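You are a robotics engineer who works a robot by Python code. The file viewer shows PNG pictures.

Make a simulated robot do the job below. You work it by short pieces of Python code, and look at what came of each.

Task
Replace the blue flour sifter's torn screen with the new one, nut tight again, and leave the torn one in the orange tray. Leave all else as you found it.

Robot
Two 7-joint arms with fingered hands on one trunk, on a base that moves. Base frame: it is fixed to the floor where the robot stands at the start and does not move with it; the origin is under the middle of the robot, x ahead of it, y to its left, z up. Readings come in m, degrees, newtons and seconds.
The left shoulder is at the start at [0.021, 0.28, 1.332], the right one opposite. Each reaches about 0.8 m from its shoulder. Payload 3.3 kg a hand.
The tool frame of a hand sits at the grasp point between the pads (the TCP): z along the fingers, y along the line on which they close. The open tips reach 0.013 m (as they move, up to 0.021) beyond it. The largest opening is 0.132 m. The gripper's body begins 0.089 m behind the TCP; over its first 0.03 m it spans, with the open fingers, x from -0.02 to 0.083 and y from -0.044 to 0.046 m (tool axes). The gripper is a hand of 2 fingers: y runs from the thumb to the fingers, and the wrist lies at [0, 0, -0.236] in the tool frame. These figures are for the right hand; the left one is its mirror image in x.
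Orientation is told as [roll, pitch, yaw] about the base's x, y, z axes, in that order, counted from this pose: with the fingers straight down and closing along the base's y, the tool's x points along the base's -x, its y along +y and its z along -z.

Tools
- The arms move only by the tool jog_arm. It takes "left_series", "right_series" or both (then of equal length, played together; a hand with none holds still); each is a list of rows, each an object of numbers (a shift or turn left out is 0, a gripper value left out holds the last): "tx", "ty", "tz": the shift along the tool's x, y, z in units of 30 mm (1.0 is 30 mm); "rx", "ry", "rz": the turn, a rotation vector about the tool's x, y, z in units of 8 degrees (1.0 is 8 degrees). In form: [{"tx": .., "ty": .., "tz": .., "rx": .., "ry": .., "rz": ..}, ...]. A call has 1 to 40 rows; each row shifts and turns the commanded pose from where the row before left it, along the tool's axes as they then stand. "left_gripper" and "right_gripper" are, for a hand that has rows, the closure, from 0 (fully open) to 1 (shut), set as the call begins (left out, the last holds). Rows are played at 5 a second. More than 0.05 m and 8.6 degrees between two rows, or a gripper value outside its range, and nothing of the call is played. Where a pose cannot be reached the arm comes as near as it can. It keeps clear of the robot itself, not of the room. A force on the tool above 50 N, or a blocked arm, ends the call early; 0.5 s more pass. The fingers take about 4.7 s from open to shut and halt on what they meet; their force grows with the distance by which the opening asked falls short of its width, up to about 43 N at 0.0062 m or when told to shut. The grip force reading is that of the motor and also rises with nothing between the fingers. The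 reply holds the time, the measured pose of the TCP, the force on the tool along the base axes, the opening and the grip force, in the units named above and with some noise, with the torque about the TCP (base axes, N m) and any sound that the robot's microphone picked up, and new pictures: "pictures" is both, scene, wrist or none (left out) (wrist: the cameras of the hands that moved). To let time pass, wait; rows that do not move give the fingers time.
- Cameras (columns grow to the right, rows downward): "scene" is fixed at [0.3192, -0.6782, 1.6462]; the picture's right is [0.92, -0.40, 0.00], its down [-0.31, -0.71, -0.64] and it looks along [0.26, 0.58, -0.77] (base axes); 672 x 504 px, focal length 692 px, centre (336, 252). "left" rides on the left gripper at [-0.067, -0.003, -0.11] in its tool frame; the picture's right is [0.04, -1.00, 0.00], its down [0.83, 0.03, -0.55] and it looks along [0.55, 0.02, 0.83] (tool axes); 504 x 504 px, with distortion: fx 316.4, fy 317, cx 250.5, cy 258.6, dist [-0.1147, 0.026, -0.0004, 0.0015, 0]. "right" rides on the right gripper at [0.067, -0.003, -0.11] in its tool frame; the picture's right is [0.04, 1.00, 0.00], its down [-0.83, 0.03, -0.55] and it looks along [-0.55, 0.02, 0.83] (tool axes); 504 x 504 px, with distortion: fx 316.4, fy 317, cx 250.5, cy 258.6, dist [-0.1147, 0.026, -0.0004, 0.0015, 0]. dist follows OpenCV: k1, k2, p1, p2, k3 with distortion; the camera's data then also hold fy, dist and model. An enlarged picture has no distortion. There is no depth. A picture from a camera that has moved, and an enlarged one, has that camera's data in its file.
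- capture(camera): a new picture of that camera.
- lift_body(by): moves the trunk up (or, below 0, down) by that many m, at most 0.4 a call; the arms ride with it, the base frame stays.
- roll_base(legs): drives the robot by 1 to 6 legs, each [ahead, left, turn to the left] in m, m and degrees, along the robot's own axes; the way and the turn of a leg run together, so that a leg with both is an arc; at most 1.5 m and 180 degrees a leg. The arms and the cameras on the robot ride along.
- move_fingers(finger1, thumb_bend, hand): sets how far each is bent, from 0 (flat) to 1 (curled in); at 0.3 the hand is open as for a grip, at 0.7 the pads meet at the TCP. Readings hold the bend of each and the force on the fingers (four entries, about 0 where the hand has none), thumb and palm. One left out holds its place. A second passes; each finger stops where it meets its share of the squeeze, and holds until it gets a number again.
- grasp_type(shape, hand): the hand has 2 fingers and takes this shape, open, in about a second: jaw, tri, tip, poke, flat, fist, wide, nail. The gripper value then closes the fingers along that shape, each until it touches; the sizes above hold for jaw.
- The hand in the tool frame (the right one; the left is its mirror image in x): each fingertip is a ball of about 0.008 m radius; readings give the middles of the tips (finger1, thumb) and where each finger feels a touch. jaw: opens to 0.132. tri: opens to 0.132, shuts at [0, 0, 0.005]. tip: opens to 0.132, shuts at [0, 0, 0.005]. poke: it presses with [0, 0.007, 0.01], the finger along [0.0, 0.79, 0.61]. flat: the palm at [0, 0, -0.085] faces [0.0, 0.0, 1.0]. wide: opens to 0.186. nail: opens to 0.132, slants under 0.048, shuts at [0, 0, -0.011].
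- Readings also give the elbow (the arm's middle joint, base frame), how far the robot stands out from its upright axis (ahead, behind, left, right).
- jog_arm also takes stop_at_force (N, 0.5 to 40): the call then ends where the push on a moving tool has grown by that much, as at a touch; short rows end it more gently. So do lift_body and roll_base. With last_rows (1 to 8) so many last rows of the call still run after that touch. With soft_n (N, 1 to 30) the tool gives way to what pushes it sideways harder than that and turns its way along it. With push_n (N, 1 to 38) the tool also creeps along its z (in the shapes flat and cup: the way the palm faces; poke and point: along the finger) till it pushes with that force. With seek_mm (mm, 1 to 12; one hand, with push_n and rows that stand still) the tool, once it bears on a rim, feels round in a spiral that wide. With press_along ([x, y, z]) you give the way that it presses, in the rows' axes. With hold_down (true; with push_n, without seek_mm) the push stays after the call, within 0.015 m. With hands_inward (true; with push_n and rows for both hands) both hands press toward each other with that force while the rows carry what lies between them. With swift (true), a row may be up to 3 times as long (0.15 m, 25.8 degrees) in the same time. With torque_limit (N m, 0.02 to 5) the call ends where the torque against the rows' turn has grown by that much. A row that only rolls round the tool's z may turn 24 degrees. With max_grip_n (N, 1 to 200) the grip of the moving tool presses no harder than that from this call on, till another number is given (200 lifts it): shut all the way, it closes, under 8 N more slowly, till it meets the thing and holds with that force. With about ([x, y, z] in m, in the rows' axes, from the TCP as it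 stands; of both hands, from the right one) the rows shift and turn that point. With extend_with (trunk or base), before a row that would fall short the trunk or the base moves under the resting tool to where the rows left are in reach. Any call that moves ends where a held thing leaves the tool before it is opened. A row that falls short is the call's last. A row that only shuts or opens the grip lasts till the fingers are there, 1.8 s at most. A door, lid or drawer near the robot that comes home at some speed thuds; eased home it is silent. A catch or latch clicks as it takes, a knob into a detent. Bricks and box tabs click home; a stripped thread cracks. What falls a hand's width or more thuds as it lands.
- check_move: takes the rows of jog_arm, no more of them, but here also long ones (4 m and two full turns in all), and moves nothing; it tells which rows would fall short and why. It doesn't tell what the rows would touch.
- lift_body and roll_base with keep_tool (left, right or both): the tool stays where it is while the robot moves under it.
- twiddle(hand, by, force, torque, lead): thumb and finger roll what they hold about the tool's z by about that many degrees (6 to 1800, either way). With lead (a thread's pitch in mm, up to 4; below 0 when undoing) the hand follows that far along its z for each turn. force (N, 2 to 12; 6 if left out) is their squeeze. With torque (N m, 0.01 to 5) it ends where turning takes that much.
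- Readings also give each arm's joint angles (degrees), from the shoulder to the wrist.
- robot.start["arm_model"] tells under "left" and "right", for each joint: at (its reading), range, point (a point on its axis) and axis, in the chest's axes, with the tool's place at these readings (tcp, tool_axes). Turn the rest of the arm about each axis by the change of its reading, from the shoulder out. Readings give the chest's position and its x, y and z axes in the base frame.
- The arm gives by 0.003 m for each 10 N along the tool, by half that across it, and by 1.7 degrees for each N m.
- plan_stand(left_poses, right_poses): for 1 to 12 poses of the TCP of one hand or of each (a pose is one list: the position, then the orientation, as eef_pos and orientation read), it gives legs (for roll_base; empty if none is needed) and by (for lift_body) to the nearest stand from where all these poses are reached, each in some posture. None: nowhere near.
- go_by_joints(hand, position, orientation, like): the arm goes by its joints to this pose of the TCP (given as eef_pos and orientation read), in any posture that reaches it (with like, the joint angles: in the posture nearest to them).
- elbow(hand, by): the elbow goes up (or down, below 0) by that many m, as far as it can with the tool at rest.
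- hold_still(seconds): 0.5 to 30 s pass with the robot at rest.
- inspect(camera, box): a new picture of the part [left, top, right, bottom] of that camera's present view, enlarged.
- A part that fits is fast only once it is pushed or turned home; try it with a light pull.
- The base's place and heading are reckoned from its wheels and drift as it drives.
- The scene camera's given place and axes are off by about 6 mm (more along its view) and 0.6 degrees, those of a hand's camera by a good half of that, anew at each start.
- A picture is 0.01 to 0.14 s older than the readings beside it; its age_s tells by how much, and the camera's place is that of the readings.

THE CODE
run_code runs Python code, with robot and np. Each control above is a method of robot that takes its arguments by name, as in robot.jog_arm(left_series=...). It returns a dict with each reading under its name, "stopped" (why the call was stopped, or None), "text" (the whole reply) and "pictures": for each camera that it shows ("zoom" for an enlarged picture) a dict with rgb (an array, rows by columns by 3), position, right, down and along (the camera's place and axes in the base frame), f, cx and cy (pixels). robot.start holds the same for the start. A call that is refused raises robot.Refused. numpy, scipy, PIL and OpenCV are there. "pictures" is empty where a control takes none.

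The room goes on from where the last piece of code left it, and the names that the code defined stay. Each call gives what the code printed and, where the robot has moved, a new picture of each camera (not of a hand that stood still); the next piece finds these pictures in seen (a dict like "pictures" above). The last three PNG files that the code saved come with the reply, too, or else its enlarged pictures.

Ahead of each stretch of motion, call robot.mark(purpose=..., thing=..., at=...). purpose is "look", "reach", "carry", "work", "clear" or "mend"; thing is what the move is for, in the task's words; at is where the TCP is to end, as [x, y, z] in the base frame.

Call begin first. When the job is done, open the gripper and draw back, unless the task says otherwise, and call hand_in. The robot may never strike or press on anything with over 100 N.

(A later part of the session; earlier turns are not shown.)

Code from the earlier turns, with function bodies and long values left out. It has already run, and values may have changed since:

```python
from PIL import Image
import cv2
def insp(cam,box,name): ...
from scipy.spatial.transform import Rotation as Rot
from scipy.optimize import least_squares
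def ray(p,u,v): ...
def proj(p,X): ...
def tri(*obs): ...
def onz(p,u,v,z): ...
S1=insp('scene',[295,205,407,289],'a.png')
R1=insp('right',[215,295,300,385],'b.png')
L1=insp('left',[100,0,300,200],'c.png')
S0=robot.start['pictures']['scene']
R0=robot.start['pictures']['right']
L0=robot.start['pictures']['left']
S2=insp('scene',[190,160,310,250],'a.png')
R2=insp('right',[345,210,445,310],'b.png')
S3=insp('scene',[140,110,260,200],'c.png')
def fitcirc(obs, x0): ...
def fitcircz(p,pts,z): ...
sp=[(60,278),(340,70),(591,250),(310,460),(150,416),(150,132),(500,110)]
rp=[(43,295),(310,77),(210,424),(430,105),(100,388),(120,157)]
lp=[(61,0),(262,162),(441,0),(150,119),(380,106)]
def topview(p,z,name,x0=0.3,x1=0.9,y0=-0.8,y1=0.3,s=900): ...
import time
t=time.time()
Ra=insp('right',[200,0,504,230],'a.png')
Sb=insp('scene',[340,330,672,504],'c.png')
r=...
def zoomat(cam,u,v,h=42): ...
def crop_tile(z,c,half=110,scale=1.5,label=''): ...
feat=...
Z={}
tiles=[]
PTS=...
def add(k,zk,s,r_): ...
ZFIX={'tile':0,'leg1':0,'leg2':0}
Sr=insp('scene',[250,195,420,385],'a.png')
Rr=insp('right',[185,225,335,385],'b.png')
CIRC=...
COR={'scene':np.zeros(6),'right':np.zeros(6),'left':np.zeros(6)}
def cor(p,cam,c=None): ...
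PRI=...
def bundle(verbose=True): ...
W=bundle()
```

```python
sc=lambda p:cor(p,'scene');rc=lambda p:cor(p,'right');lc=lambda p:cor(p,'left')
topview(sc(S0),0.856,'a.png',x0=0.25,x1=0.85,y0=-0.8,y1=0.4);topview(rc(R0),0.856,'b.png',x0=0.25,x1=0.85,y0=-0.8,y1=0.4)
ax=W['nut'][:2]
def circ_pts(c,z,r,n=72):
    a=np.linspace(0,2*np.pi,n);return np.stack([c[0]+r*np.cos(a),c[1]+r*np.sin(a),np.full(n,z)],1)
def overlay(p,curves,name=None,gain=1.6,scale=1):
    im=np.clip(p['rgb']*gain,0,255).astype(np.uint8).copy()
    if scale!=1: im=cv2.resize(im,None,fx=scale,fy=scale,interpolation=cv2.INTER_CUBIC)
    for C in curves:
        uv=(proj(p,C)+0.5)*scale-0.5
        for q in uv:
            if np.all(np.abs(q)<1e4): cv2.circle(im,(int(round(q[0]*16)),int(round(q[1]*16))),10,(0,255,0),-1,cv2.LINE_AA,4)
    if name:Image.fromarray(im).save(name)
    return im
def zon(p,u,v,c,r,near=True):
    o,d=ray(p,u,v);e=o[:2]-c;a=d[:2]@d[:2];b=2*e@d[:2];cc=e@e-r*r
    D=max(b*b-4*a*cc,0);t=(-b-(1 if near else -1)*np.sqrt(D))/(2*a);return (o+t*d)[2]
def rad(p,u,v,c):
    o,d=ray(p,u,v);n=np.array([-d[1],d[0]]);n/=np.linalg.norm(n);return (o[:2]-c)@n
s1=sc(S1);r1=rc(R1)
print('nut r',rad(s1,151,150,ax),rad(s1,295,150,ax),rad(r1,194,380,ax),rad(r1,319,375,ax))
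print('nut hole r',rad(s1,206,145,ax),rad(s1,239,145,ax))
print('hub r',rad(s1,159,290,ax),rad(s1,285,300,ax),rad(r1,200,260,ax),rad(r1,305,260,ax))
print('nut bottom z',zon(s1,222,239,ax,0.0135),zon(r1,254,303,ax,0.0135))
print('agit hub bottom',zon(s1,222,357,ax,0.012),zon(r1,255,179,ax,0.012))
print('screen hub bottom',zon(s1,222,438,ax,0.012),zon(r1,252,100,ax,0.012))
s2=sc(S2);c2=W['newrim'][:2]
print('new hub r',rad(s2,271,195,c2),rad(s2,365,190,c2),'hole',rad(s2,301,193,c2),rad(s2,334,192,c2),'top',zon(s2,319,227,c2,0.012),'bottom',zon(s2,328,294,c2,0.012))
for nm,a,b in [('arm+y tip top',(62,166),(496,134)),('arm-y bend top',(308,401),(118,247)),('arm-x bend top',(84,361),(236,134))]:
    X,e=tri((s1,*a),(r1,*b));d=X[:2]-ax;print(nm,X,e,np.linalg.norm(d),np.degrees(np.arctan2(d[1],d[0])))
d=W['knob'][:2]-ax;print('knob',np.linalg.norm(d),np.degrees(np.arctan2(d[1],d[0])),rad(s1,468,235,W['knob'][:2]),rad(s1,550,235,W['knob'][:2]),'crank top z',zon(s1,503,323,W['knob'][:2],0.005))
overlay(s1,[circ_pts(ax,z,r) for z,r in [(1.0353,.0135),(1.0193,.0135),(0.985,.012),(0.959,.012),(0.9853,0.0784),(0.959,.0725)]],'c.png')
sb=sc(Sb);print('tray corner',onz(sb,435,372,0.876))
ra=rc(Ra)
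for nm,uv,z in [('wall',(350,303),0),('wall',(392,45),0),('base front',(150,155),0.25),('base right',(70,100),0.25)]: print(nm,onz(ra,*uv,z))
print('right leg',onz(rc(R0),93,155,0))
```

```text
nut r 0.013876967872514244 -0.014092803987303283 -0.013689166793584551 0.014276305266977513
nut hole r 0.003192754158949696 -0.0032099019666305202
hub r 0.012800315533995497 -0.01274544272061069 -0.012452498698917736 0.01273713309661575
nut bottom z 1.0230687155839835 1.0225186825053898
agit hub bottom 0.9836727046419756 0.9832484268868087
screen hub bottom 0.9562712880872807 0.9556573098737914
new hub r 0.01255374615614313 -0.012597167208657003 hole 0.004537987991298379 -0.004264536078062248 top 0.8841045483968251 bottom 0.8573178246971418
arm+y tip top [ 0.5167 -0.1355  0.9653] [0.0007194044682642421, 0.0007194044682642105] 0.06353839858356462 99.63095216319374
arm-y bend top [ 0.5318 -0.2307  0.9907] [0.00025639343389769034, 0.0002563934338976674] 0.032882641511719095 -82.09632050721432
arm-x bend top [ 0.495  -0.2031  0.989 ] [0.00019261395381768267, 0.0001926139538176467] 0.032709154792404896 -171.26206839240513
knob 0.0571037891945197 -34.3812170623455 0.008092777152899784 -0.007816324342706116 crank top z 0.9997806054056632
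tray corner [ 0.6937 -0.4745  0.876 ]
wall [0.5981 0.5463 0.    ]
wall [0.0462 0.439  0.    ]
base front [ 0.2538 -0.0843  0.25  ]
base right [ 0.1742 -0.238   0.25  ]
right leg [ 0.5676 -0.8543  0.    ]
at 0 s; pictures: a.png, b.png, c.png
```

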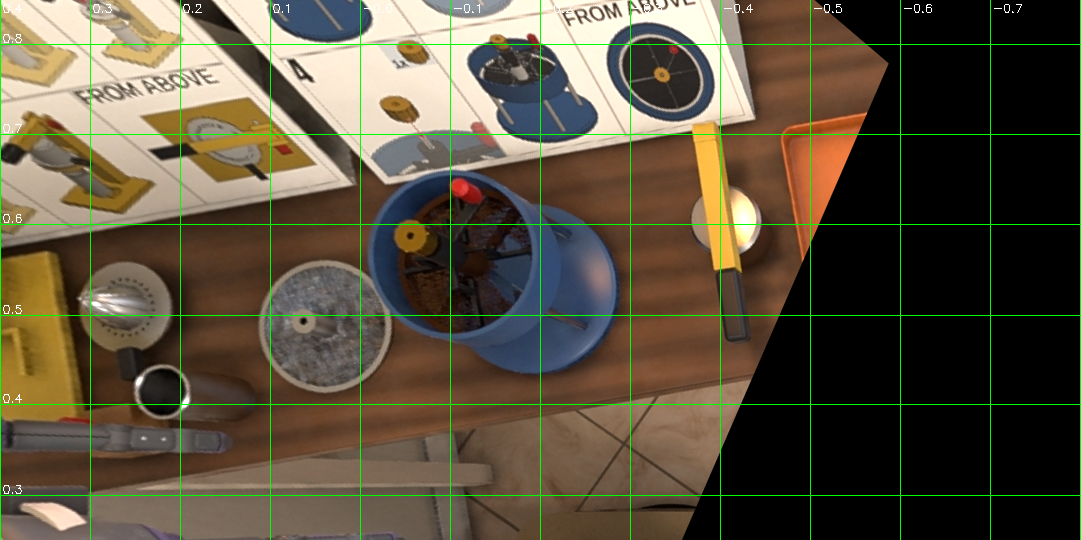

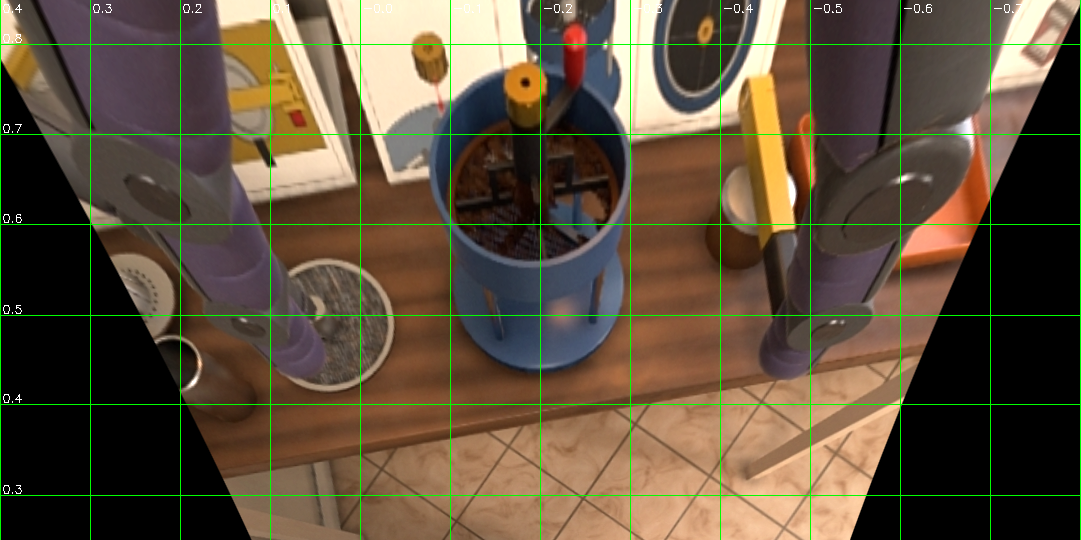

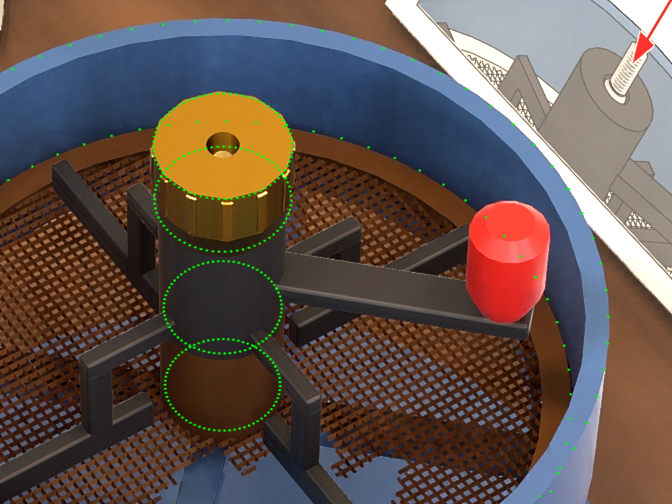

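```python
AM=robot.start['arm_model']
R_DOWN=np.array([[-1,0,0],[0,1,0],[0,0,-1.]])
def ori2R(o): return Rot.from_euler('xyz',o,degrees=True).as_matrix()@R_DOWN
def R2ori(R): return Rot.from_matrix(R@R_DOWN.T).as_euler('xyz',degrees=True)
def rodr(a,t):
    K=np.array([[0,-a[2],a[1]],[a[2],0,-a[0]],[-a[1],a[0],0]]);return np.eye(3)+np.sin(t)*K+(1-np.cos(t))*K@K
MOD={}
for h in ('left','right'):
    m=AM[h];A=np.array(m['axis']);A/=np.linalg.norm(A,axis=1)[:,None]
    MOD[h]=dict(at=np.array(m['at']),rng=np.array(m['range']),P=np.array(m['point']),A=A,tcp=np.array(m['tcp']),R=Rot.from_matrix(np.array(m['tool_axes']).T).as_matrix())
def fk(h,q,jac=False):
    m=MOD[h];R=np.eye(3);t=np.zeros(3);Ps=[];As=[]
    for i in range(7):
        Ps.append(R@m['P'][i]+t);As.append(R@m['A'][i])
        Ri=rodr(m['A'][i],np.radians(q[i]-m['at'][i]));t=R@(m['P'][i]-Ri@m['P'][i])+t;R=R@Ri
    p=R@m['tcp']+t;Rt=R@m['R'];Ps=np.array(Ps);As=np.array(As)
    if jac: return p,Rt,Ps,np.vstack([np.cross(As,p-Ps).T,As.T])
    return p,Rt,Ps
def logR(R):
    w=np.array([R[2,1]-R[1,2],R[0,2]-R[2,0],R[1,0]-R[0,1]])/2;s=np.linalg.norm(w);c=(np.trace(R)-1)/2
    return w if s<1e-9 else w/s*np.arctan2(s,c)
def ik(h,p,R,q0,chest,it=80,center=0.05):
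    cp,cR=chest;p=cR.T@(np.array(p)-cp);R=cR.T@R;m=MOD[h];q=np.array(q0,float);lo,hi=m['rng'].T;mid=(lo+hi)/2;hw=(hi-lo)/2
    for k in range(it):
        pp,RR,Ps,J=fk(h,q,True);e=np.r_[p-pp,0.25*logR(R@RR.T)];J=J.copy();J[3:]*=0.25
        n=np.linalg.norm(e)
        if n>0.08:e*=0.08/n
        act=np.ones(7)
        for _ in range(3):
            Ja=J*act;Ji=Ja.T@np.linalg.inv(Ja@Ja.T+1e-4*np.eye(6))
            g=-((q-mid)/hw)**7*center*(k<it-10)*act
            dq=np.degrees(Ji@e+(np.eye(7)-Ji@Ja)@g)
            bad=((q<=lo+1e-6)&(dq<0))|((q>=hi-1e-6)&(dq>0))
            if not bad.any():break
            act[bad]=0
        q=np.clip(q+dq,lo,hi)
    pp,RR,Ps=fk(h,q)
    return q,np.linalg.norm(p-pp)+0.25*np.linalg.norm(logR(R@RR.T)),np.minimum(q-lo,hi-q).min(),Ps@cR.T+cp
def chest_of(r): return np.array(r['chest position']),Rot.from_matrix(np.array(r['chest axes']).T).as_matrix()
ch0=chest_of(robot.start)
for h in ('left','right'):
    p,R,Ps=fk(h,robot.start[h+'_joint angles']);print(h,ch0[1]@p+ch0[0],robot.start[h+'_eef_pos'],np.linalg.norm(np.diff(np.vstack([Ps,p]),axis=0),axis=1))
def chest_at(x,y,hd,dz): return np.array([x+0.005,y,1.3304+dz]),Rot.from_euler('z',hd,degrees=True).as_matrix()
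l0=lc(L0)
print('gray seg front top',tri((l0,254,224),(ra,311,45)),'tan low',tri((l0,253,171),(ra,245,99)))
for v in (311,250,224,188,171): 
    o,d=ray(l0,254,v);print(v,[(x,round(float((o+d*(x-o[0])/d[0])[2]),3)) for x in (0.08,0.1,0.12,0.14,0.16)])
La=insp('left',[150,90,360,420],'a.png');Sc=insp('scene',[0,280,220,504],'b.png')
```

```text
left [ 0.3429 -0.007   1.0888] [0.3466, -0.0092, 1.087] [0.0661 0.0873 0.2058 0.2001 0.0708 0.055  0.1814]
right [ 0.268  -0.2154  1.1752] [0.2726, -0.2155, 1.1732] [0.0661 0.0873 0.2058 0.2001 0.0708 0.055  0.1813]
gray seg front top (array([0.1401, 0.0008, 0.6851]), [0.007206661923408143, 0.007206661923408137]) tan low (array([0.1771, 0.0007, 0.4948]), [0.006981195119976947, 0.006981195119976935])
311 [(0.08, 0.843), (0.1, 0.864), (0.12, 0.885), (0.14, 0.907), (0.16, 0.928)]
250 [(0.08, 0.669), (0.1, 0.7), (0.12, 0.732), (0.14, 0.764), (0.16, 0.796)]
224 [(0.08, 0.558), (0.1, 0.597), (0.12, 0.635), (0.14, 0.674), (0.16, 0.712)]
188 [(0.08, 0.335), (0.1, 0.387), (0.12, 0.439), (0.14, 0.491), (0.16, 0.543)]
171 [(0.08, 0.182), (0.1, 0.243), (0.12, 0.304), (0.14, 0.365), (0.16, 0.427)]
at 0 s; pictures: a.png, b.png
```

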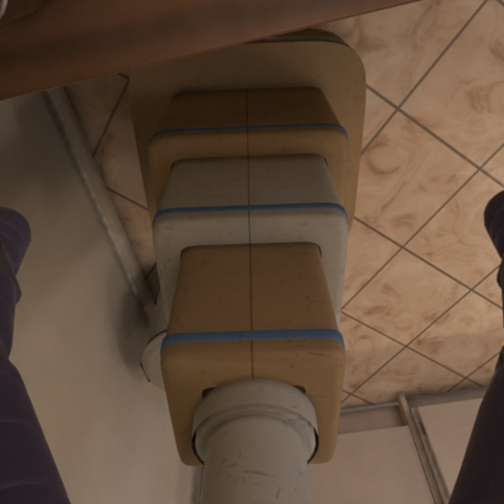

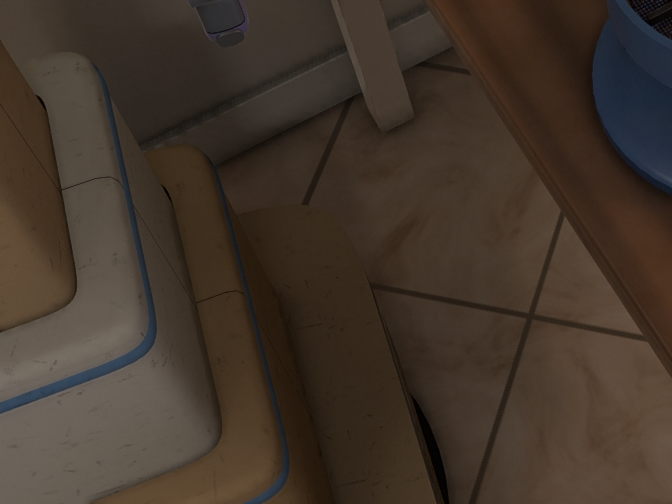

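```python
TH=np.radians(9.7);U=np.array([np.cos(TH),np.sin(TH)]);V=np.array([-np.sin(TH),np.cos(TH)])
def toolR(h,wdir,tilt):
    # wrist leans toward azimuth wdir (deg); camera on the opposite side
    a=np.radians(wdir);t=np.radians(tilt);w=np.array([np.cos(a),np.sin(a),0]);up=np.array([0,0,1.])
    z=-(np.sin(t)*w+np.cos(t)*up);camside=-np.cos(t)*w+np.sin(t)*up
    x=camside if h=='right' else -camside
    return np.stack([x,np.cross(z,x),z],1)
print(R2ori(toolR('left',180,0)),R2ori(toolR('right',0,0)))
qL=np.array(robot.start['left_joint angles']);qR=np.array(robot.start['right_joint angles'])
qR2=qR.copy();qR2[6]=-70
A3=lambda z:np.r_[ax,z]
def evalstand(u,v,hd,dz,verbose=False):
    xy=u*U+v*V;ch=chest_at(*xy,hd,dz);out=[]
    for nm,h,p,R,q0 in [('nut','right',A3(1.04),toolR('right',230,0),qR2),('nutup','right',A3(1.09),toolR('right',230,0),qR2),('nuttab','right',[0.47,-0.35,0.875],toolR('right',230,0),qR2),
      ('torn','right',A3(0.98),toolR('right',230,30),qR2),('tornup','right',A3(1.09),toolR('right',230,30),qR2),('tray','right',[0.632,-0.585,0.885],toolR('right',180,30),qR2),('new','right',[0.488,0.035,0.88],toolR('right',250,30),qR2),('newup','right',[0.488,0.035,1.05],toolR('right',250,30),qR2),
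      ('ag','left',A3(1.015),toolR('left',130,30),qL),('agup','left',A3(1.11),toolR('left',130,30),qL),('ring','left',[0.51,-0.125,0.98],toolR('left',160,35),qL)]:
        q,e,mg,Ps=ik(h,p,R,q0,ch);out.append('%s %.0f/%.0f'%(nm,e*1000,mg))
        if verbose:print(nm,q.round(0),'elbow',Ps[3].round(2))
    print(u,v,hd,dz,' | '.join(out))
for u in (0.13,0.165):
  for v in (-0.17,-0.22):
    for dz in (0,-0.06):
        evalstand(u,v,9.7,dz)
evalstand(0.15,-0.19,9.7,0,True)
z=zoomat('scene',405,212);Image.fromarray(crop_tile(z,np.array([320,270]),half=100,scale=4)).save('a.png')
z=zoomat('scene',462,105);Image.fromarray(crop_tile(z,np.array([336,252]),half=160,scale=2.5)).save('b.png')
z=zoomat('right',314,445);Image.fromarray(crop_tile(z,np.array([252,290]),half=160,scale=2.5)).save('c.png')
```

```text
[ 0.  0. -0.] [0. 0. 0.]
0.13 -0.17 9.7 0 nut 0/20 | nutup 0/20 | nuttab 0/20 | torn 0/18 | tornup 0/9 | tray 0/12 | new 0/8 | newup 0/13 | ag 0/13 | agup 0/15 | ring 0/14
0.13 -0.17 9.7 -0.06 nut 0/20 | nutup 0/19 | nuttab 0/16 | torn 0/12 | tornup 0/8 | tray 0/15 | new 0/11 | newup 0/14 | ag 0/14 | agup 0/16 | ring 0/12
0.13 -0.22 9.7 0 nut 0/20 | nutup 0/20 | nuttab 0/19 | torn 0/23 | tornup 0/14 | tray 0/18 | new 0/0 | newup 0/3 | ag 0/22 | agup 0/24 | ring 0/19
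0.13 -0.22 9.7 -0.06 nut 0/20 | nutup 0/20 | nuttab 0/17 | torn 0/17 | tornup 0/14 | tray 0/23 | new 0/1 | newup 0/4 | ag 0/24 | agup 0/26 | ring 0/18
0.165 -0.17 9.7 0 nut 0/20 | nutup 0/20 | nuttab 0/18 | torn 0/11 | tornup 0/0 | tray 0/9 | new 0/9 | newup 0/12 | ag 0/12 | agup 0/14 | ring 0/8
0.165 -0.17 9.7 -0.06 nut 0/20 | nutup 0/20 | nuttab 0/11 | torn 0/4 | tornup 0/0 | tray 0/13 | new 0/11 | newup 0/13 | ag 0/13 | agup 0/15 | ring 0/6
0.165 -0.22 9.7 0 nut 0/20 | nutup 0/21 | nuttab 0/17 | torn 0/16 | tornup 0/6 | tray 0/14 | new 0/0 | newup 0/2 | ag 0/21 | agup 0/23 | ring 0/14
0.165 -0.22 9.7 -0.06 nut 0/21 | nutup 0/21 | nuttab 0/13 | torn 0/9 | tornup 0/6 | tray 0/21 | new 0/2 | newup 0/3 | ag 0/22 | agup 0/25 | ring 0/13
nut [ 110.    5. -113.  105.  -64.   14. -122.] elbow [ 0.52 -0.39  1.42]
nutup [ 118.    6. -112.  106.  -64.   22. -121.] elbow [ 0.51 -0.39  1.46]
nuttab [  77.   33. -115.  119.  -66.  -25. -138.] elbow [ 0.51 -0.53  1.26]
torn [  84.   26. -106.  128.  -60.  -41. -128.] elbow [ 0.53 -0.49  1.29]
tornup [ 110.   24. -105.  138.  -63.  -21. -108.] elbow [ 0.52 -0.48  1.42]
tray [  66.   77. -112.  103.  -18.  -27. -159.] elbow [ 0.37 -0.7   1.29]
new [  74.  -18. -120.   72.  -34.  -21. -155.] elbow [ 0.48 -0.28  1.24]
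newup [ 100.  -14. -104.   91.  -52.  -13. -135.] elbow [ 0.5  -0.29  1.37]
ag [  96.   -7. -108.  101.  -49.  -19. -136.] elbow [0.44 0.11 1.35]
agup [ 111.   -5. -101.  105.  -54.   -7. -127.] elbow [0.43 0.11 1.43]
ring [  90.  -10. -114.  113.  -69.  -44.  -88.] elbow [0.44 0.09 1.32]
0.15 -0.19 9.7 0 nut 0/20 | nutup 0/20 | nuttab 0/18 | torn 0/16 | tornup 0/6 | tray 0/13 | new 0/5 | newup 0/9 | ag 0/16 | agup 0/18 | ring 0/13
at 0 s; pictures: a.png, b.png, c.png
```

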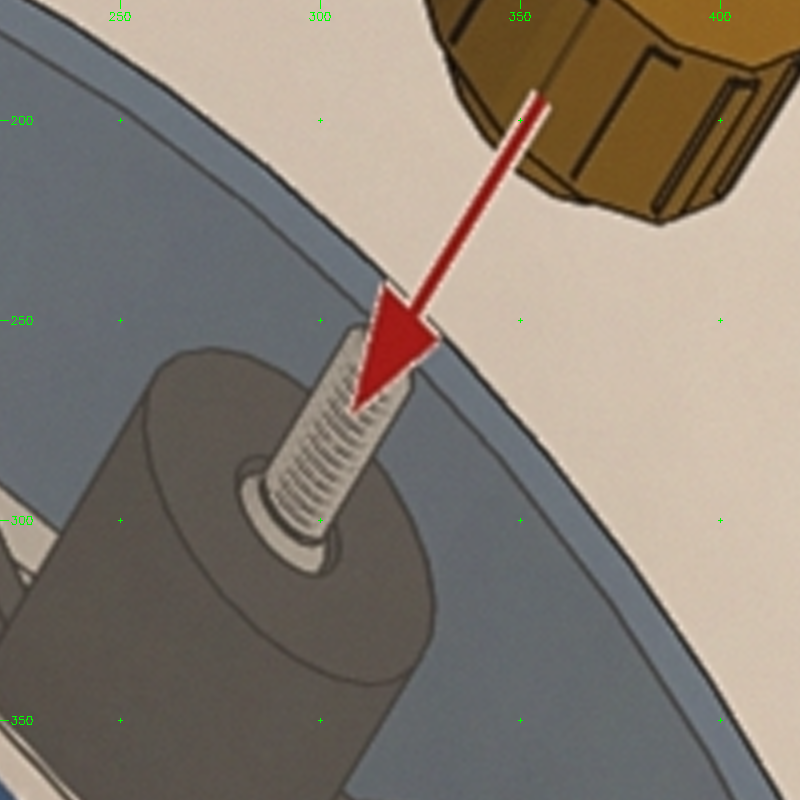

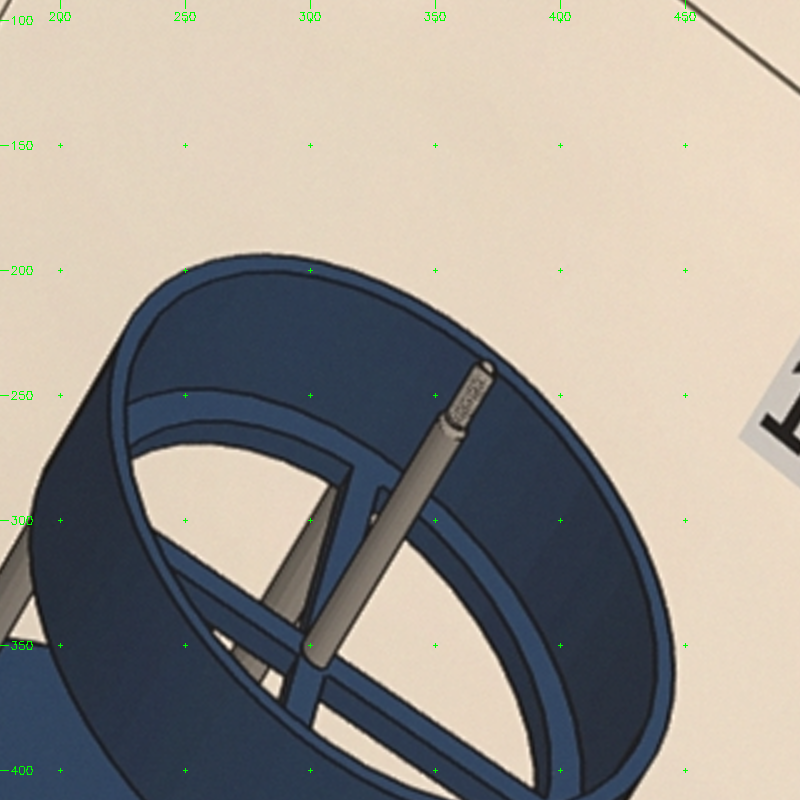

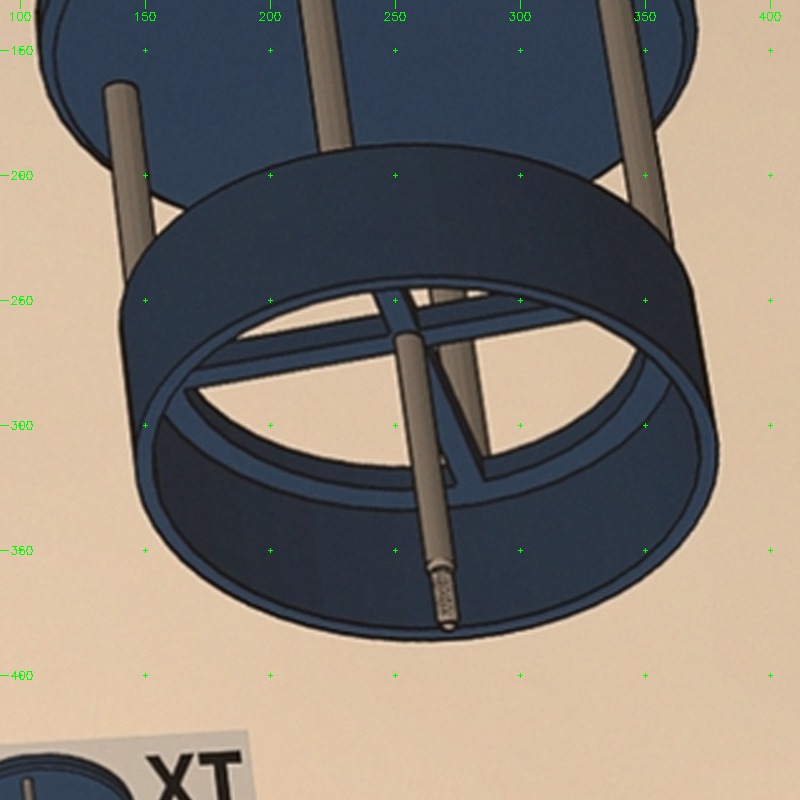

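```python
ST={}
def upd(r,h=None,show=True):
    for k,v in r.items():
        if k not in('pictures','text'):ST[k]=v
    if show:
        other={'left':'right_','right':'left_'}.get(h,'@@')
        print('\n'.join(l for l in r['text'].split('\n') if not l.startswith((other,'stands out','chest axes','trunk travel'))))
    return r
upd(robot.start,show=False)
xy=0.14*U-0.17*V;a=-TH/2;leg=np.array([[np.cos(a),-np.sin(a)],[np.sin(a),np.cos(a)]])@xy
robot.mark(purpose='reach',thing="the flour sifter's nut",at=[0.472,-0.31,1.173])
r=upd(robot.roll_base(legs=[[float(leg[0]),float(leg[1]),9.7]]))
```

```text
t: 1.9
left_eef_pos: [0.506, -0.088, 1.0891]
left_orientation: [0.1, 0.2, 9.7]
left_force: [-0.1, 0.0, -0.5]
left_wrist_torque: [0.0, 0.04, 0.01]
left_gripper_width: 0.1321
left_gripper_force: 0.1
left_shape: jaw
left_bend: [0.3, 0.3]
left_finger forces: [0.0, 0.0, 0.1, 0.0, 0.1, 0.0]
left_fingertips: [[-0.0004, 0.0747, 0.0053], [0.0001, -0.0754, 0.0055]]
left_joint angles: [109.2, -12.3, -100.1, 80.0, -79.3, 20.6, -87.4]
left_elbow: [0.4144, 0.0972, 1.4185]
right_eef_pos: [0.4682, -0.3063, 1.174]
right_orientation: [0.1, 0.0, 9.7]
right_force: [-0.1, 0.2, -0.1]
right_wrist_torque: [-0.02, 0.0, 0.02]
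right_gripper_width: 0.1319
right_gripper_force: 0.1
right_shape: jaw
right_bend: [0.3, 0.3]
right_finger forces: [0.0, 0.1, 0.0, 0.0, 0.1, 0.0]
right_fingertips: [[0.0006, 0.0738, 0.0053], [0.0001, -0.0737, 0.0043]]
right_joint angles: [125.6, 34.4, -91.8, 134.3, -82.0, 33.4, 101.8]
right_elbow: [0.4598, -0.5141, 1.4781]
robot x, y, heading: [0.1667, -0.1382, 9.7]
chest position: [0.1709, -0.1396, 1.3314]
at 2 s; pictures: scene, right, left
```

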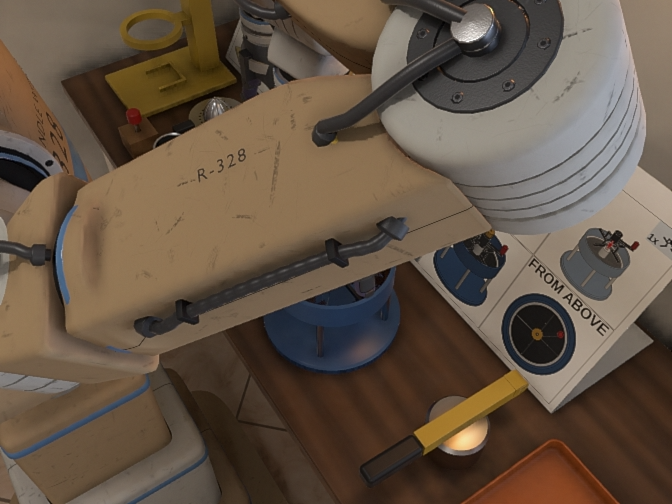

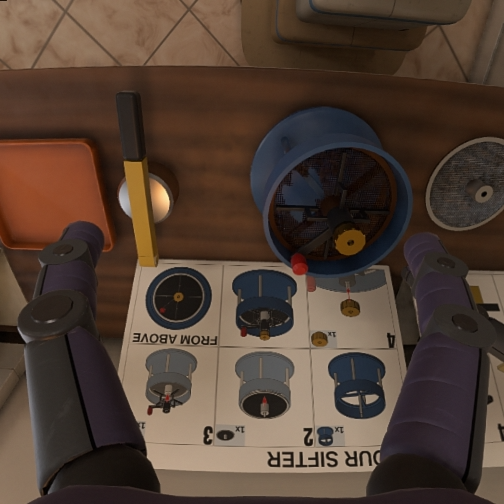

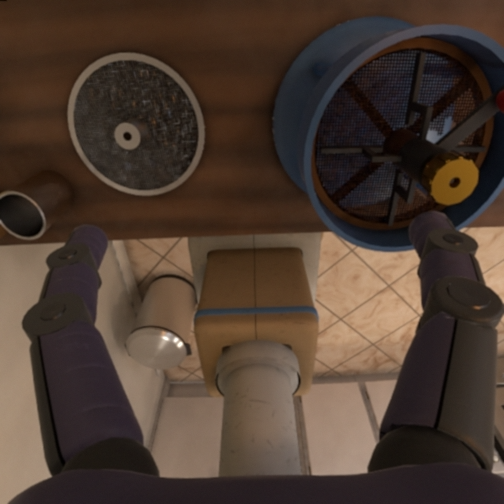

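```python
RB=seen['right'];LB=seen['left']
def zoomX(cam,P,X,h=42):
    uv=proj(cor(P,cam),X)[0];return zoomat(cam,uv[0],uv[1],h)
W['newhub']=np.r_[W['newrim'][:2],0.884]
def tiles_for(tag,lst,name,half=110,scale=1.5):
    T=[]
    for cam,P,k in lst:
        z=zoomX(cam,P,W[k]);Z[tag,k,cam]=z;c=proj(cor(z,cam),W[k])[0]
        print(k,cam,'pred',c,z['position'])
        T.append(crop_tile(z,c,half,scale,label=k+' '+cam))
    while len(T)%3:T.append(np.zeros_like(T[0]))
    Image.fromarray(np.vstack([np.hstack(T[i:i+3]) for i in range(0,len(T),3)])).save(name)
tiles_for('B',[('right',RB,k) for k in ('nut','newhub','abovenut','nut4','mancorner','lev1')],'a.png')
tiles_for('B',[('left',LB,k) for k in ('nut','newhub','cup')],'b.png')
RBt=insp('right',[0,110,170,280],'c.png');RBs=robot.inspect(camera='right',box=[235,95,425,285])['pictures']['zoom'];LBs=robot.inspect(camera='left',box=[260,10,504,254])['pictures']['zoom'];LBn=robot.inspect(camera='left',box=[55,45,215,205])['pictures']['zoom']
print(robot.capture(camera='right').keys())
```

```text
nut right pred [244.4996 250.752 ] [ 0.4017 -0.3201  1.2838]
newhub right pred [374.9756 254.6579] [ 0.4017 -0.3201  1.2838]
abovenut right pred [257.1254 250.4113] [ 0.4017 -0.3201  1.2838]
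nut4 right pred [246.4336 246.6166] [ 0.4017 -0.3201  1.2838]
mancorner right pred [246.8059 247.7797] [ 0.4017 -0.3201  1.2838]
lev1 right pred [257.3946 253.8511] [ 0.4017 -0.3201  1.2838]
nut left pred [245.7216 257.512 ] [ 0.5723 -0.0791  1.1987]
newhub left pred [257.8279 260.5664] [ 0.5723 -0.0791  1.1987]
cup left pred [124.2975 255.3038] [ 0.5723 -0.0791  1.1987]
dict_keys(['stopped', 'text', 'taken', 'pictures'])
at 2 s; pictures: a.png, b.png, c.png
```

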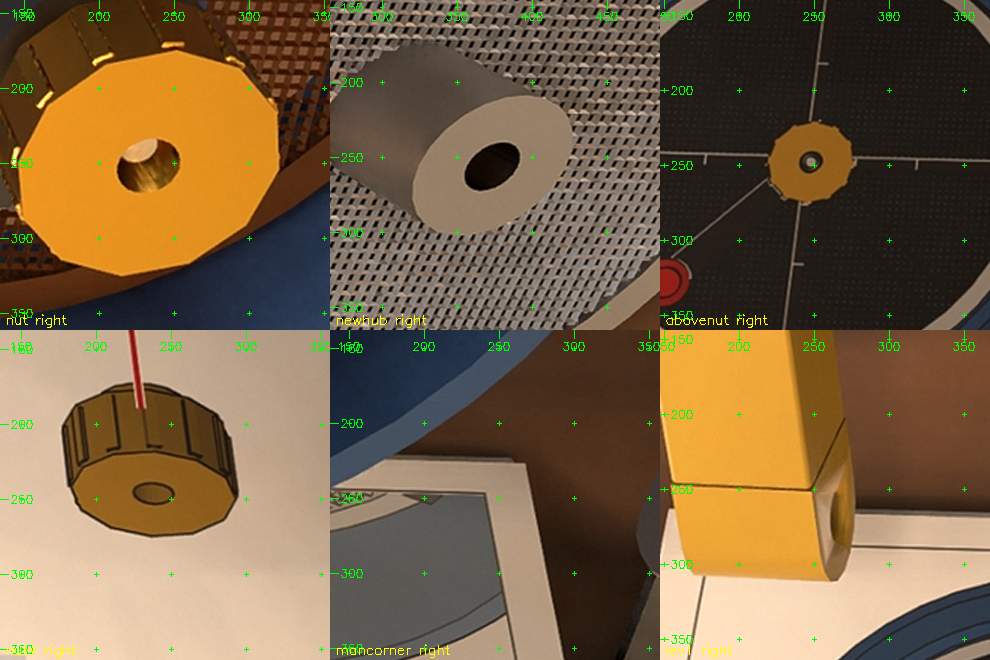

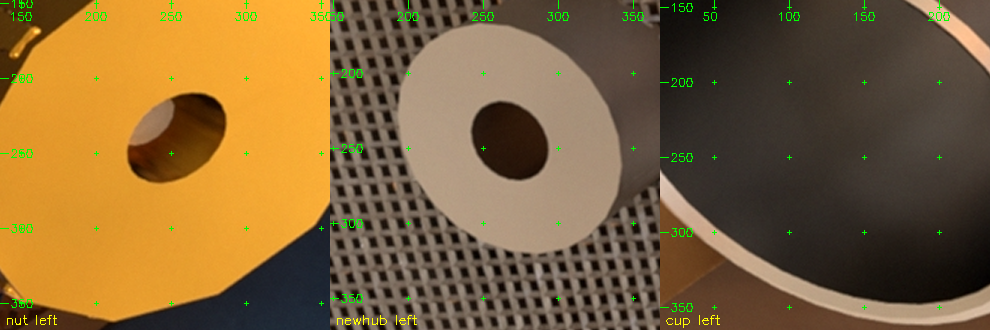

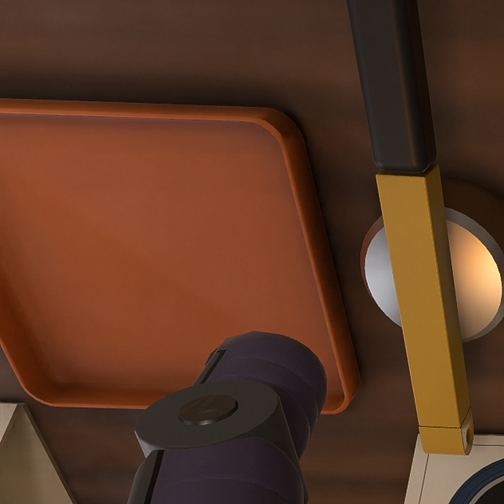

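```python
for k,zk,uv in [('nut','nut',(233,251.7)),('abovenut','abovenut',(247.7,248)),('nut4','nut4',(238,245.7)),('mancorner','mancorner',(241,246.7)),('lev1','lev1',(247.7,250.7)),('lev2','lev1',(155,246))]:
    PTS[k].append(('right',Z['B',zk,'right'],*uv))
PTS['nut'].append(('left',Z['B','nut','left'],254,239.7))
PTS['newhub']=[('scene',S2,317.5,192.5),('right',Z['B','newhub','right'],373,256),('left',Z['B','newhub','left'],268,244.7)]
def vkey(c,p): return (c,)+tuple(np.round(p['position'],4))
OLD={vkey('scene',S0),vkey('right',R0),vkey('left',L0)}
VC={};DR=np.zeros(3)
def drift(p,d):
    R=Rot.from_euler('z',d[2]).as_matrix();q=dict(p);q['position']=R@p['position']+[d[0],d[1],0]
    for k in('right','down','along'):q[k]=R@p[k]
    return q
def full(p,c):
    k=vkey(c,p);q=cor(p,c,COR[c]+VC.get(k,0));return drift(q,DR) if k in OLD else q
def bundle(verbose=True):
    global DR
    cams=['scene','right','left'];names=list(PTS);cn=list(CIRC)
    views=sorted({vkey(c,p) for n in names for c,p,u,v in PTS[n]}|{vkey(c,p) for n in cn for c,p,_ in CIRC[n][0]})
    x0=np.concatenate([COR[c] for c in cams]+[tri(*[(cor(p,c),u,v) for c,p,u,v in PTS[n]])[0] for n in names]+[CIRC[n][1] for n in cn]+[DR]+[np.zeros(6)]*len(views))
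    b=18+3*len(names);b2=b+4*len(cn);VP=np.array([.0004]*3+[.0015]*3)
    def res(x):
        C={c:x[6*i:6*i+6] for i,c in enumerate(cams)};o=[C[c]/PRI[c] for c in cams]
        d=x[b2:b2+3];o.append(d/[.003,.003,.004]);vc={k:x[b2+3+6*i:b2+9+6*i] for i,k in enumerate(views)}
        o+= [v/VP for v in vc.values()]
        def F(p,c):
            k=vkey(c,p);q=cor(p,c,C[c]+vc[k]);return drift(q,d) if k in OLD else q
        for i,n in enumerate(names):
            X=x[18+3*i:21+3*i]
            for c,p,u,v in PTS[n]:o.append((proj(F(p,c),X)[0]-[u,v])/max(1.0,p['f']*0.0005))
            if n in ZFIX:o.append([(X[2]-ZFIX[n])/0.003])
        for i,n in enumerate(cn):
            k=x[b+4*i:b+4*i+4]
            for c,p,pts in CIRC[n][0]:
                q=F(p,c);o.append([(np.linalg.norm(onz(q,u,v,k[2])[:2]-k[:2])-k[3])/0.0007 for u,v in pts])
        return np.concatenate(o)
    s=least_squares(res,x0,x_scale=0.005,loss='soft_l1',f_scale=2,max_nfev=30)
    sd=np.sqrt(np.diag(np.linalg.inv(s.jac.T@s.jac)));x=s.x;out={}
    DR=x[b2:b2+3]
    for i,k in enumerate(views):VC[k]=x[b2+3+6*i:b2+9+6*i]
    for i,c in enumerate(cams):
        COR[c]=x[6*i:6*i+6]
        if verbose:print(c,x[6*i:6*i+6],sd[6*i:6*i+6])
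    for i,n in enumerate(names):
        out[n]=x[18+3*i:21+3*i]
        if verbose:print(n,out[n],sd[18+3*i:21+3*i])
    for i,n in enumerate(cn):
        out[n]=x[b+4*i:b+4*i+4]
        if verbose:print(n,out[n],sd[b+4*i:b+4*i+4])
    print('drift',DR,'max res',np.abs(s.fun).max(),'cost',s.cost)
    return out
W=bundle()
t=full(RBt,'right');sb=full(Sb,'scene')
print(tri((t,341,411),(sb,433,373)))
for z in (0.872,):
    for uv in [(0,99),(250,106),(310,200),(346,400),(60,406),(330,414),(0,335),(25,390)]:
        X=onz(t,*uv,z);print(uv,X,'u,v',X[:2]@U,X[:2]@V)
```

```text
scene [ 0.0011  0.0017 -0.0039 -0.0128  0.0027 -0.0065] [0.0026 0.0025 0.0046 0.0031 0.0028 0.0035]
right [-0.0005 -0.0001  0.0029 -0.0023 -0.0023  0.0036] [0.0016 0.0017 0.0024 0.0026 0.0028 0.0032]
left [-0.0011  0.0006 -0.0007  0.0002 -0.0003 -0.0024] [0.0018 0.0017 0.0023 0.0035 0.0038 0.0036]
nut [ 0.5291 -0.2     1.0336] [0.0017 0.0017 0.0021]
knob [ 0.5763 -0.2326  1.0227] [0.0019 0.0017 0.0022]
cup [0.4094 0.1402 0.9215] [0.0024 0.0037 0.004 ]
mancorner [ 0.6517 -0.0426  0.8639] [0.0022 0.0022 0.0027]
abovenut [ 0.7372 -0.3639  0.9115] [0.0022 0.0021 0.0025]
nut4 [ 0.6994 -0.101   0.9271] [0.0022 0.002  0.0025]
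tile [ 0.4031  0.1196 -0.    ] [0.0039 0.0041 0.0027]
leg1 [0.3139 0.423  0.    ] [0.0042 0.005  0.0028]
leg2 [0.3561 0.4301 0.0005] [0.0042 0.005  0.0028]
lev1 [ 0.6617 -0.4022  0.9233] [0.0021 0.0021 0.0024]
lev2 [ 0.6645 -0.4234  0.9237] [0.0021 0.0022 0.0024]
newhub [0.49   0.0353 0.8809] [0.0021 0.0027 0.0035]
newrim [0.4898 0.0339 0.8567 0.0729] [0.0022 0.0025 0.0029 0.0005]
ring [ 0.529  -0.1997  0.9834  0.0787] [0.0019 0.0018 0.0024 0.0005]
drift [ 0.0004 -0.0006 -0.0021] max res 1.8276905418939902 cost 10.952725779911002
(array([ 0.6918, -0.4796,  0.8822]), [0.0014931245471316672, 0.0014931245471317945])
(0, 99) [ 0.5541 -0.6342  0.872 ] u,v 0.439353005436318 -0.7184623809358276
(250, 106) [ 0.5331 -0.5186  0.872 ] u,v 0.4381101387091517 -0.6009589301370329
(310, 200) [ 0.574  -0.4935  0.872 ] u,v 0.4826578304667516 -0.583130276518851
(346, 400) [ 0.6925 -0.4803  0.872 ] u,v 0.6016586112927327 -0.5901177125454357
(60, 406) [ 0.7314 -0.6457  0.872 ] u,v 0.6121637235835375 -0.7597169376329969
(330, 414) [ 0.7045 -0.49    0.872 ] u,v 0.6118373795419617 -0.6016859783426911
(0, 335) [ 0.6884 -0.6678  0.872 ] u,v 0.5660147607284284 -0.7742181400769166
(25, 390) [ 0.7239 -0.6632  0.872 ] u,v 0.6017805847633105 -0.775638872444982
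at 2 s; pictures: none, as the robot has not moved
```

```python
def pose(h): return np.array(ST[h+'_eef_pos']),ori2R(ST[h+'_orientation'])
def to_rows(start,poses):
    p,R=start;rows=[]
    for p2,R2_ in poses:
        t=R.T@(np.array(p2)-p)/0.03;w=np.degrees(Rot.from_matrix(R.T@R2_).as_rotvec())/8
        rows.append(dict(zip(('tx','ty','tz','rx','ry','rz'),map(float,np.r_[t,w]))));p,R=np.array(p2),R2_
    return rows
def ease(n,a=0.25):
    t=(np.arange(n)+0.5)/n;v=np.minimum(1,np.minimum(t,1-t)/a+0.1);return np.cumsum(v)/v.sum()
def line(start,p2,R2_,n,yaw=0):
    p,R=start;Rm=Rot.from_euler('z',yaw,degrees=True).as_matrix()@R;w=Rot.from_matrix(Rm.T@R2_).as_rotvec()
    return [(p+(np.array(p2)-p)*s,Rot.from_euler('z',yaw*s,degrees=True).as_matrix()@R@Rot.from_rotvec(w*s).as_matrix()) for s in ease(n)]
def rowmax(rows):
    A=np.array([[r[k] for k in('tx','ty','tz','rx','ry','rz')] for r in rows]);return np.linalg.norm(A[:,:3],axis=1).max()*0.03,np.linalg.norm(A[:,3:],axis=1).max()*8
ax=W['nut'][:2].copy()
RN=toolR('right',190,0)
RL=toolR('left',135,30)
robot.mark(purpose='reach',thing="the flour sifter's nut",at=[float(ax[0]),float(ax[1]),1.037])
upd(robot.grasp_type(shape='tip',hand='right'),show=False)
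rr=to_rows(pose('right'),line(pose('right'),A3(1.07),RN,27,yaw=180))
rl=to_rows(pose('left'),line(pose('left'),[0.45,0.0,1.11],RL,16));rl+=[{}]*11
print(rowmax(rr),rowmax(rl[:16]))
c=robot.check_move(left_series=rl,right_series=rr);print(c)
```

```text
(np.float64(0.007457765398995671), np.float64(8.377723484234977)) (np.float64(0.008532741542004934), np.float64(4.844227916211602))
{'stopped': None, 'text': 'every row is in reach\nleft fingertips at the last pose, as now bent (base frame): [[0.503, 0.052, 1.107], [0.397, -0.054, 1.107]]\nright fingertips at the last pose, as now bent (base frame): [[0.541, -0.273, 1.066], [0.515, -0.127, 1.066]]', 'every row is in reach': '', 'left fingertips at the last pose, as now bent (base frame)': [[0.503, 0.052, 1.107], [0.397, -0.054, 1.107]], 'right fingertips at the last pose, as now bent (base frame)': [[0.541, -0.273, 1.066], [0.515, -0.127, 1.066]], 'pictures': {}}
at 3 s; pictures: scene
```

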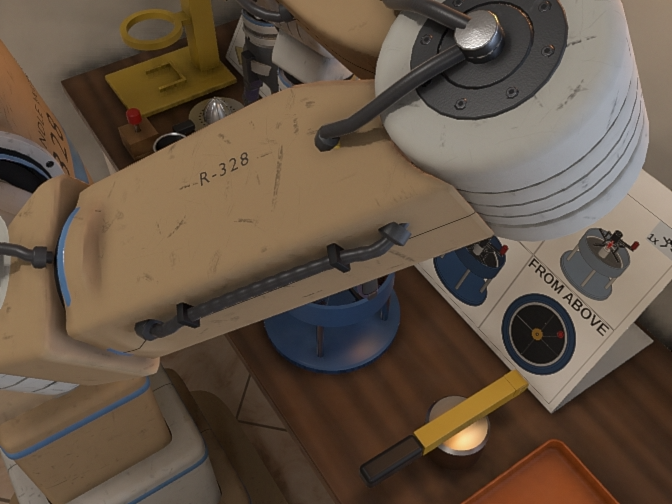

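```python
r=upd(robot.jog_arm(left_series=rl,right_series=rr,left_gripper=0.65,right_gripper=0.65))
```

```text
t: 9.3
left_eef_pos: [0.4495, 0.0018, 1.1116]
left_orientation: [-0.1, -30.1, -45.0]
left_force: [0.0, -0.5, 0.5]
left_wrist_torque: [0.02, 0.01, -0.04]
left_gripper_width: 0.0454
left_gripper_force: 0.1
left_shape: jaw
left_bend: [0.56, 0.56]
left_finger forces: [0.1, 0.0, 0.1, 0.0, 0.1, 0.0]
left_fingertips: [[0.0001, 0.0314, 0.0044], [-0.0005, -0.0318, 0.0045]]
left_joint angles: [113.7, 29.5, -101.6, 144.4, -58.5, -14.3, -120.5]
left_elbow: [0.3613, 0.2991, 1.4323]
right_eef_pos: [0.5282, -0.2004, 1.0703]
right_orientation: [0.4, -0.2, -170.1]
right_force: [-0.1, 0.3, 0.1]
right_wrist_torque: [-0.04, 0.01, 0.0]
right_gripper_width: 0.0456
right_gripper_force: 0.1
right_shape: tip
right_bend: [0.56, 0.56]
right_finger forces: [0.1, 0.1, 0.1, 0.1, 0.0, 0.0]
right_fingertips: [[0.0003, 0.0311, 0.0045], [-0.0005, -0.0306, 0.0048]]
right_joint angles: [119.4, 8.6, -118.6, 108.4, -59.0, 20.2, -82.2]
right_elbow: [0.4939, -0.3875, 1.463]
left joints allow a turn about the tool's z of: [50.0, -290.0]
right joints allow a turn about the tool's z of: [260.0, -100.0]
robot x, y, heading: [0.1662, -0.138, 9.7]
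chest position: [0.1698, -0.1381, 1.3319]
at 9 s; pictures: scene, right, left
```

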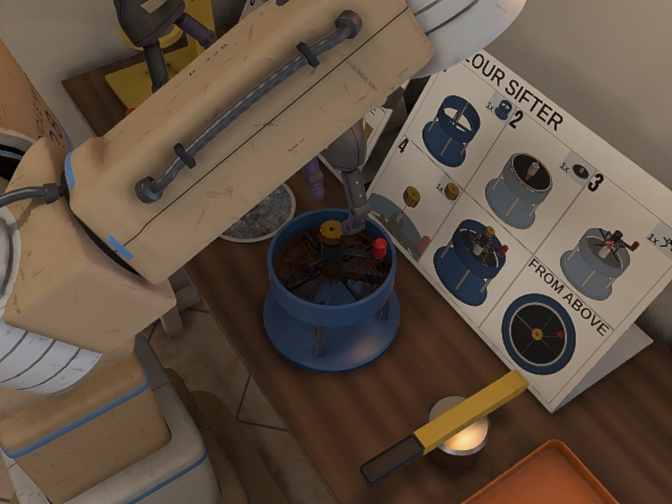

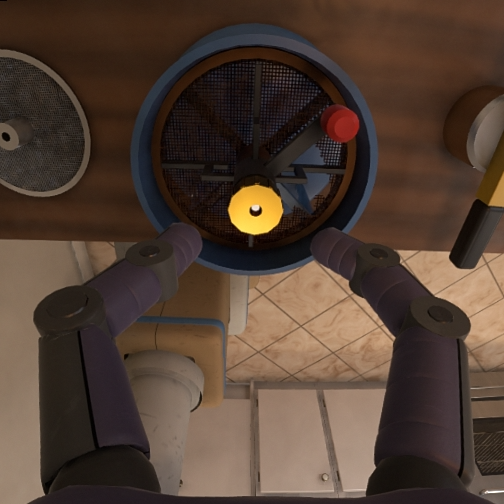

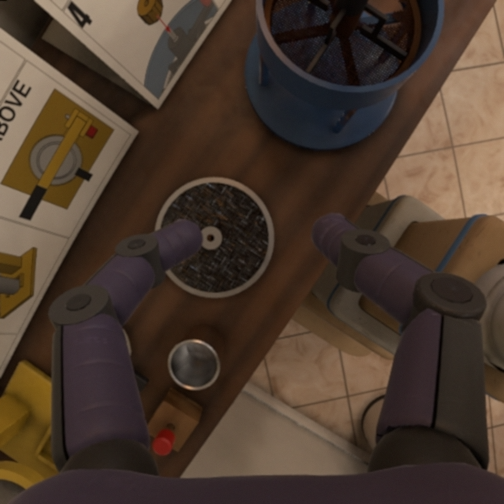

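```python
RC=seen['right'];LC=seen['left']
tiles_for('C',[('right',RC,k) for k in ('nut','newhub','knob')]+[('left',LC,k) for k in ('newhub','mancorner','nut4')],'a.png')
RCs=insp('right',[120,15,390,285],'b.png')
SC=insp('scene',[280,160,400,270],'c.png')
```

```text
nut right pred [253.914  257.4302] [ 0.5941 -0.1854  1.1806]
newhub right pred [ 19.9548 247.0728] [ 0.5941 -0.1854  1.1806]
knob right pred [247.6506 260.7354] [ 0.5941 -0.1854  1.1806]
newhub left pred [255.4172 251.7262] [ 0.4481 -0.0018  1.2407]
mancorner left pred [262.1952 261.8497] [ 0.4481 -0.0018  1.2407]
nut4 left pred [246.6912  40.829 ] [ 0.4481 -0.0018  1.2407]
at 9 s; pictures: a.png, b.png, c.png
```

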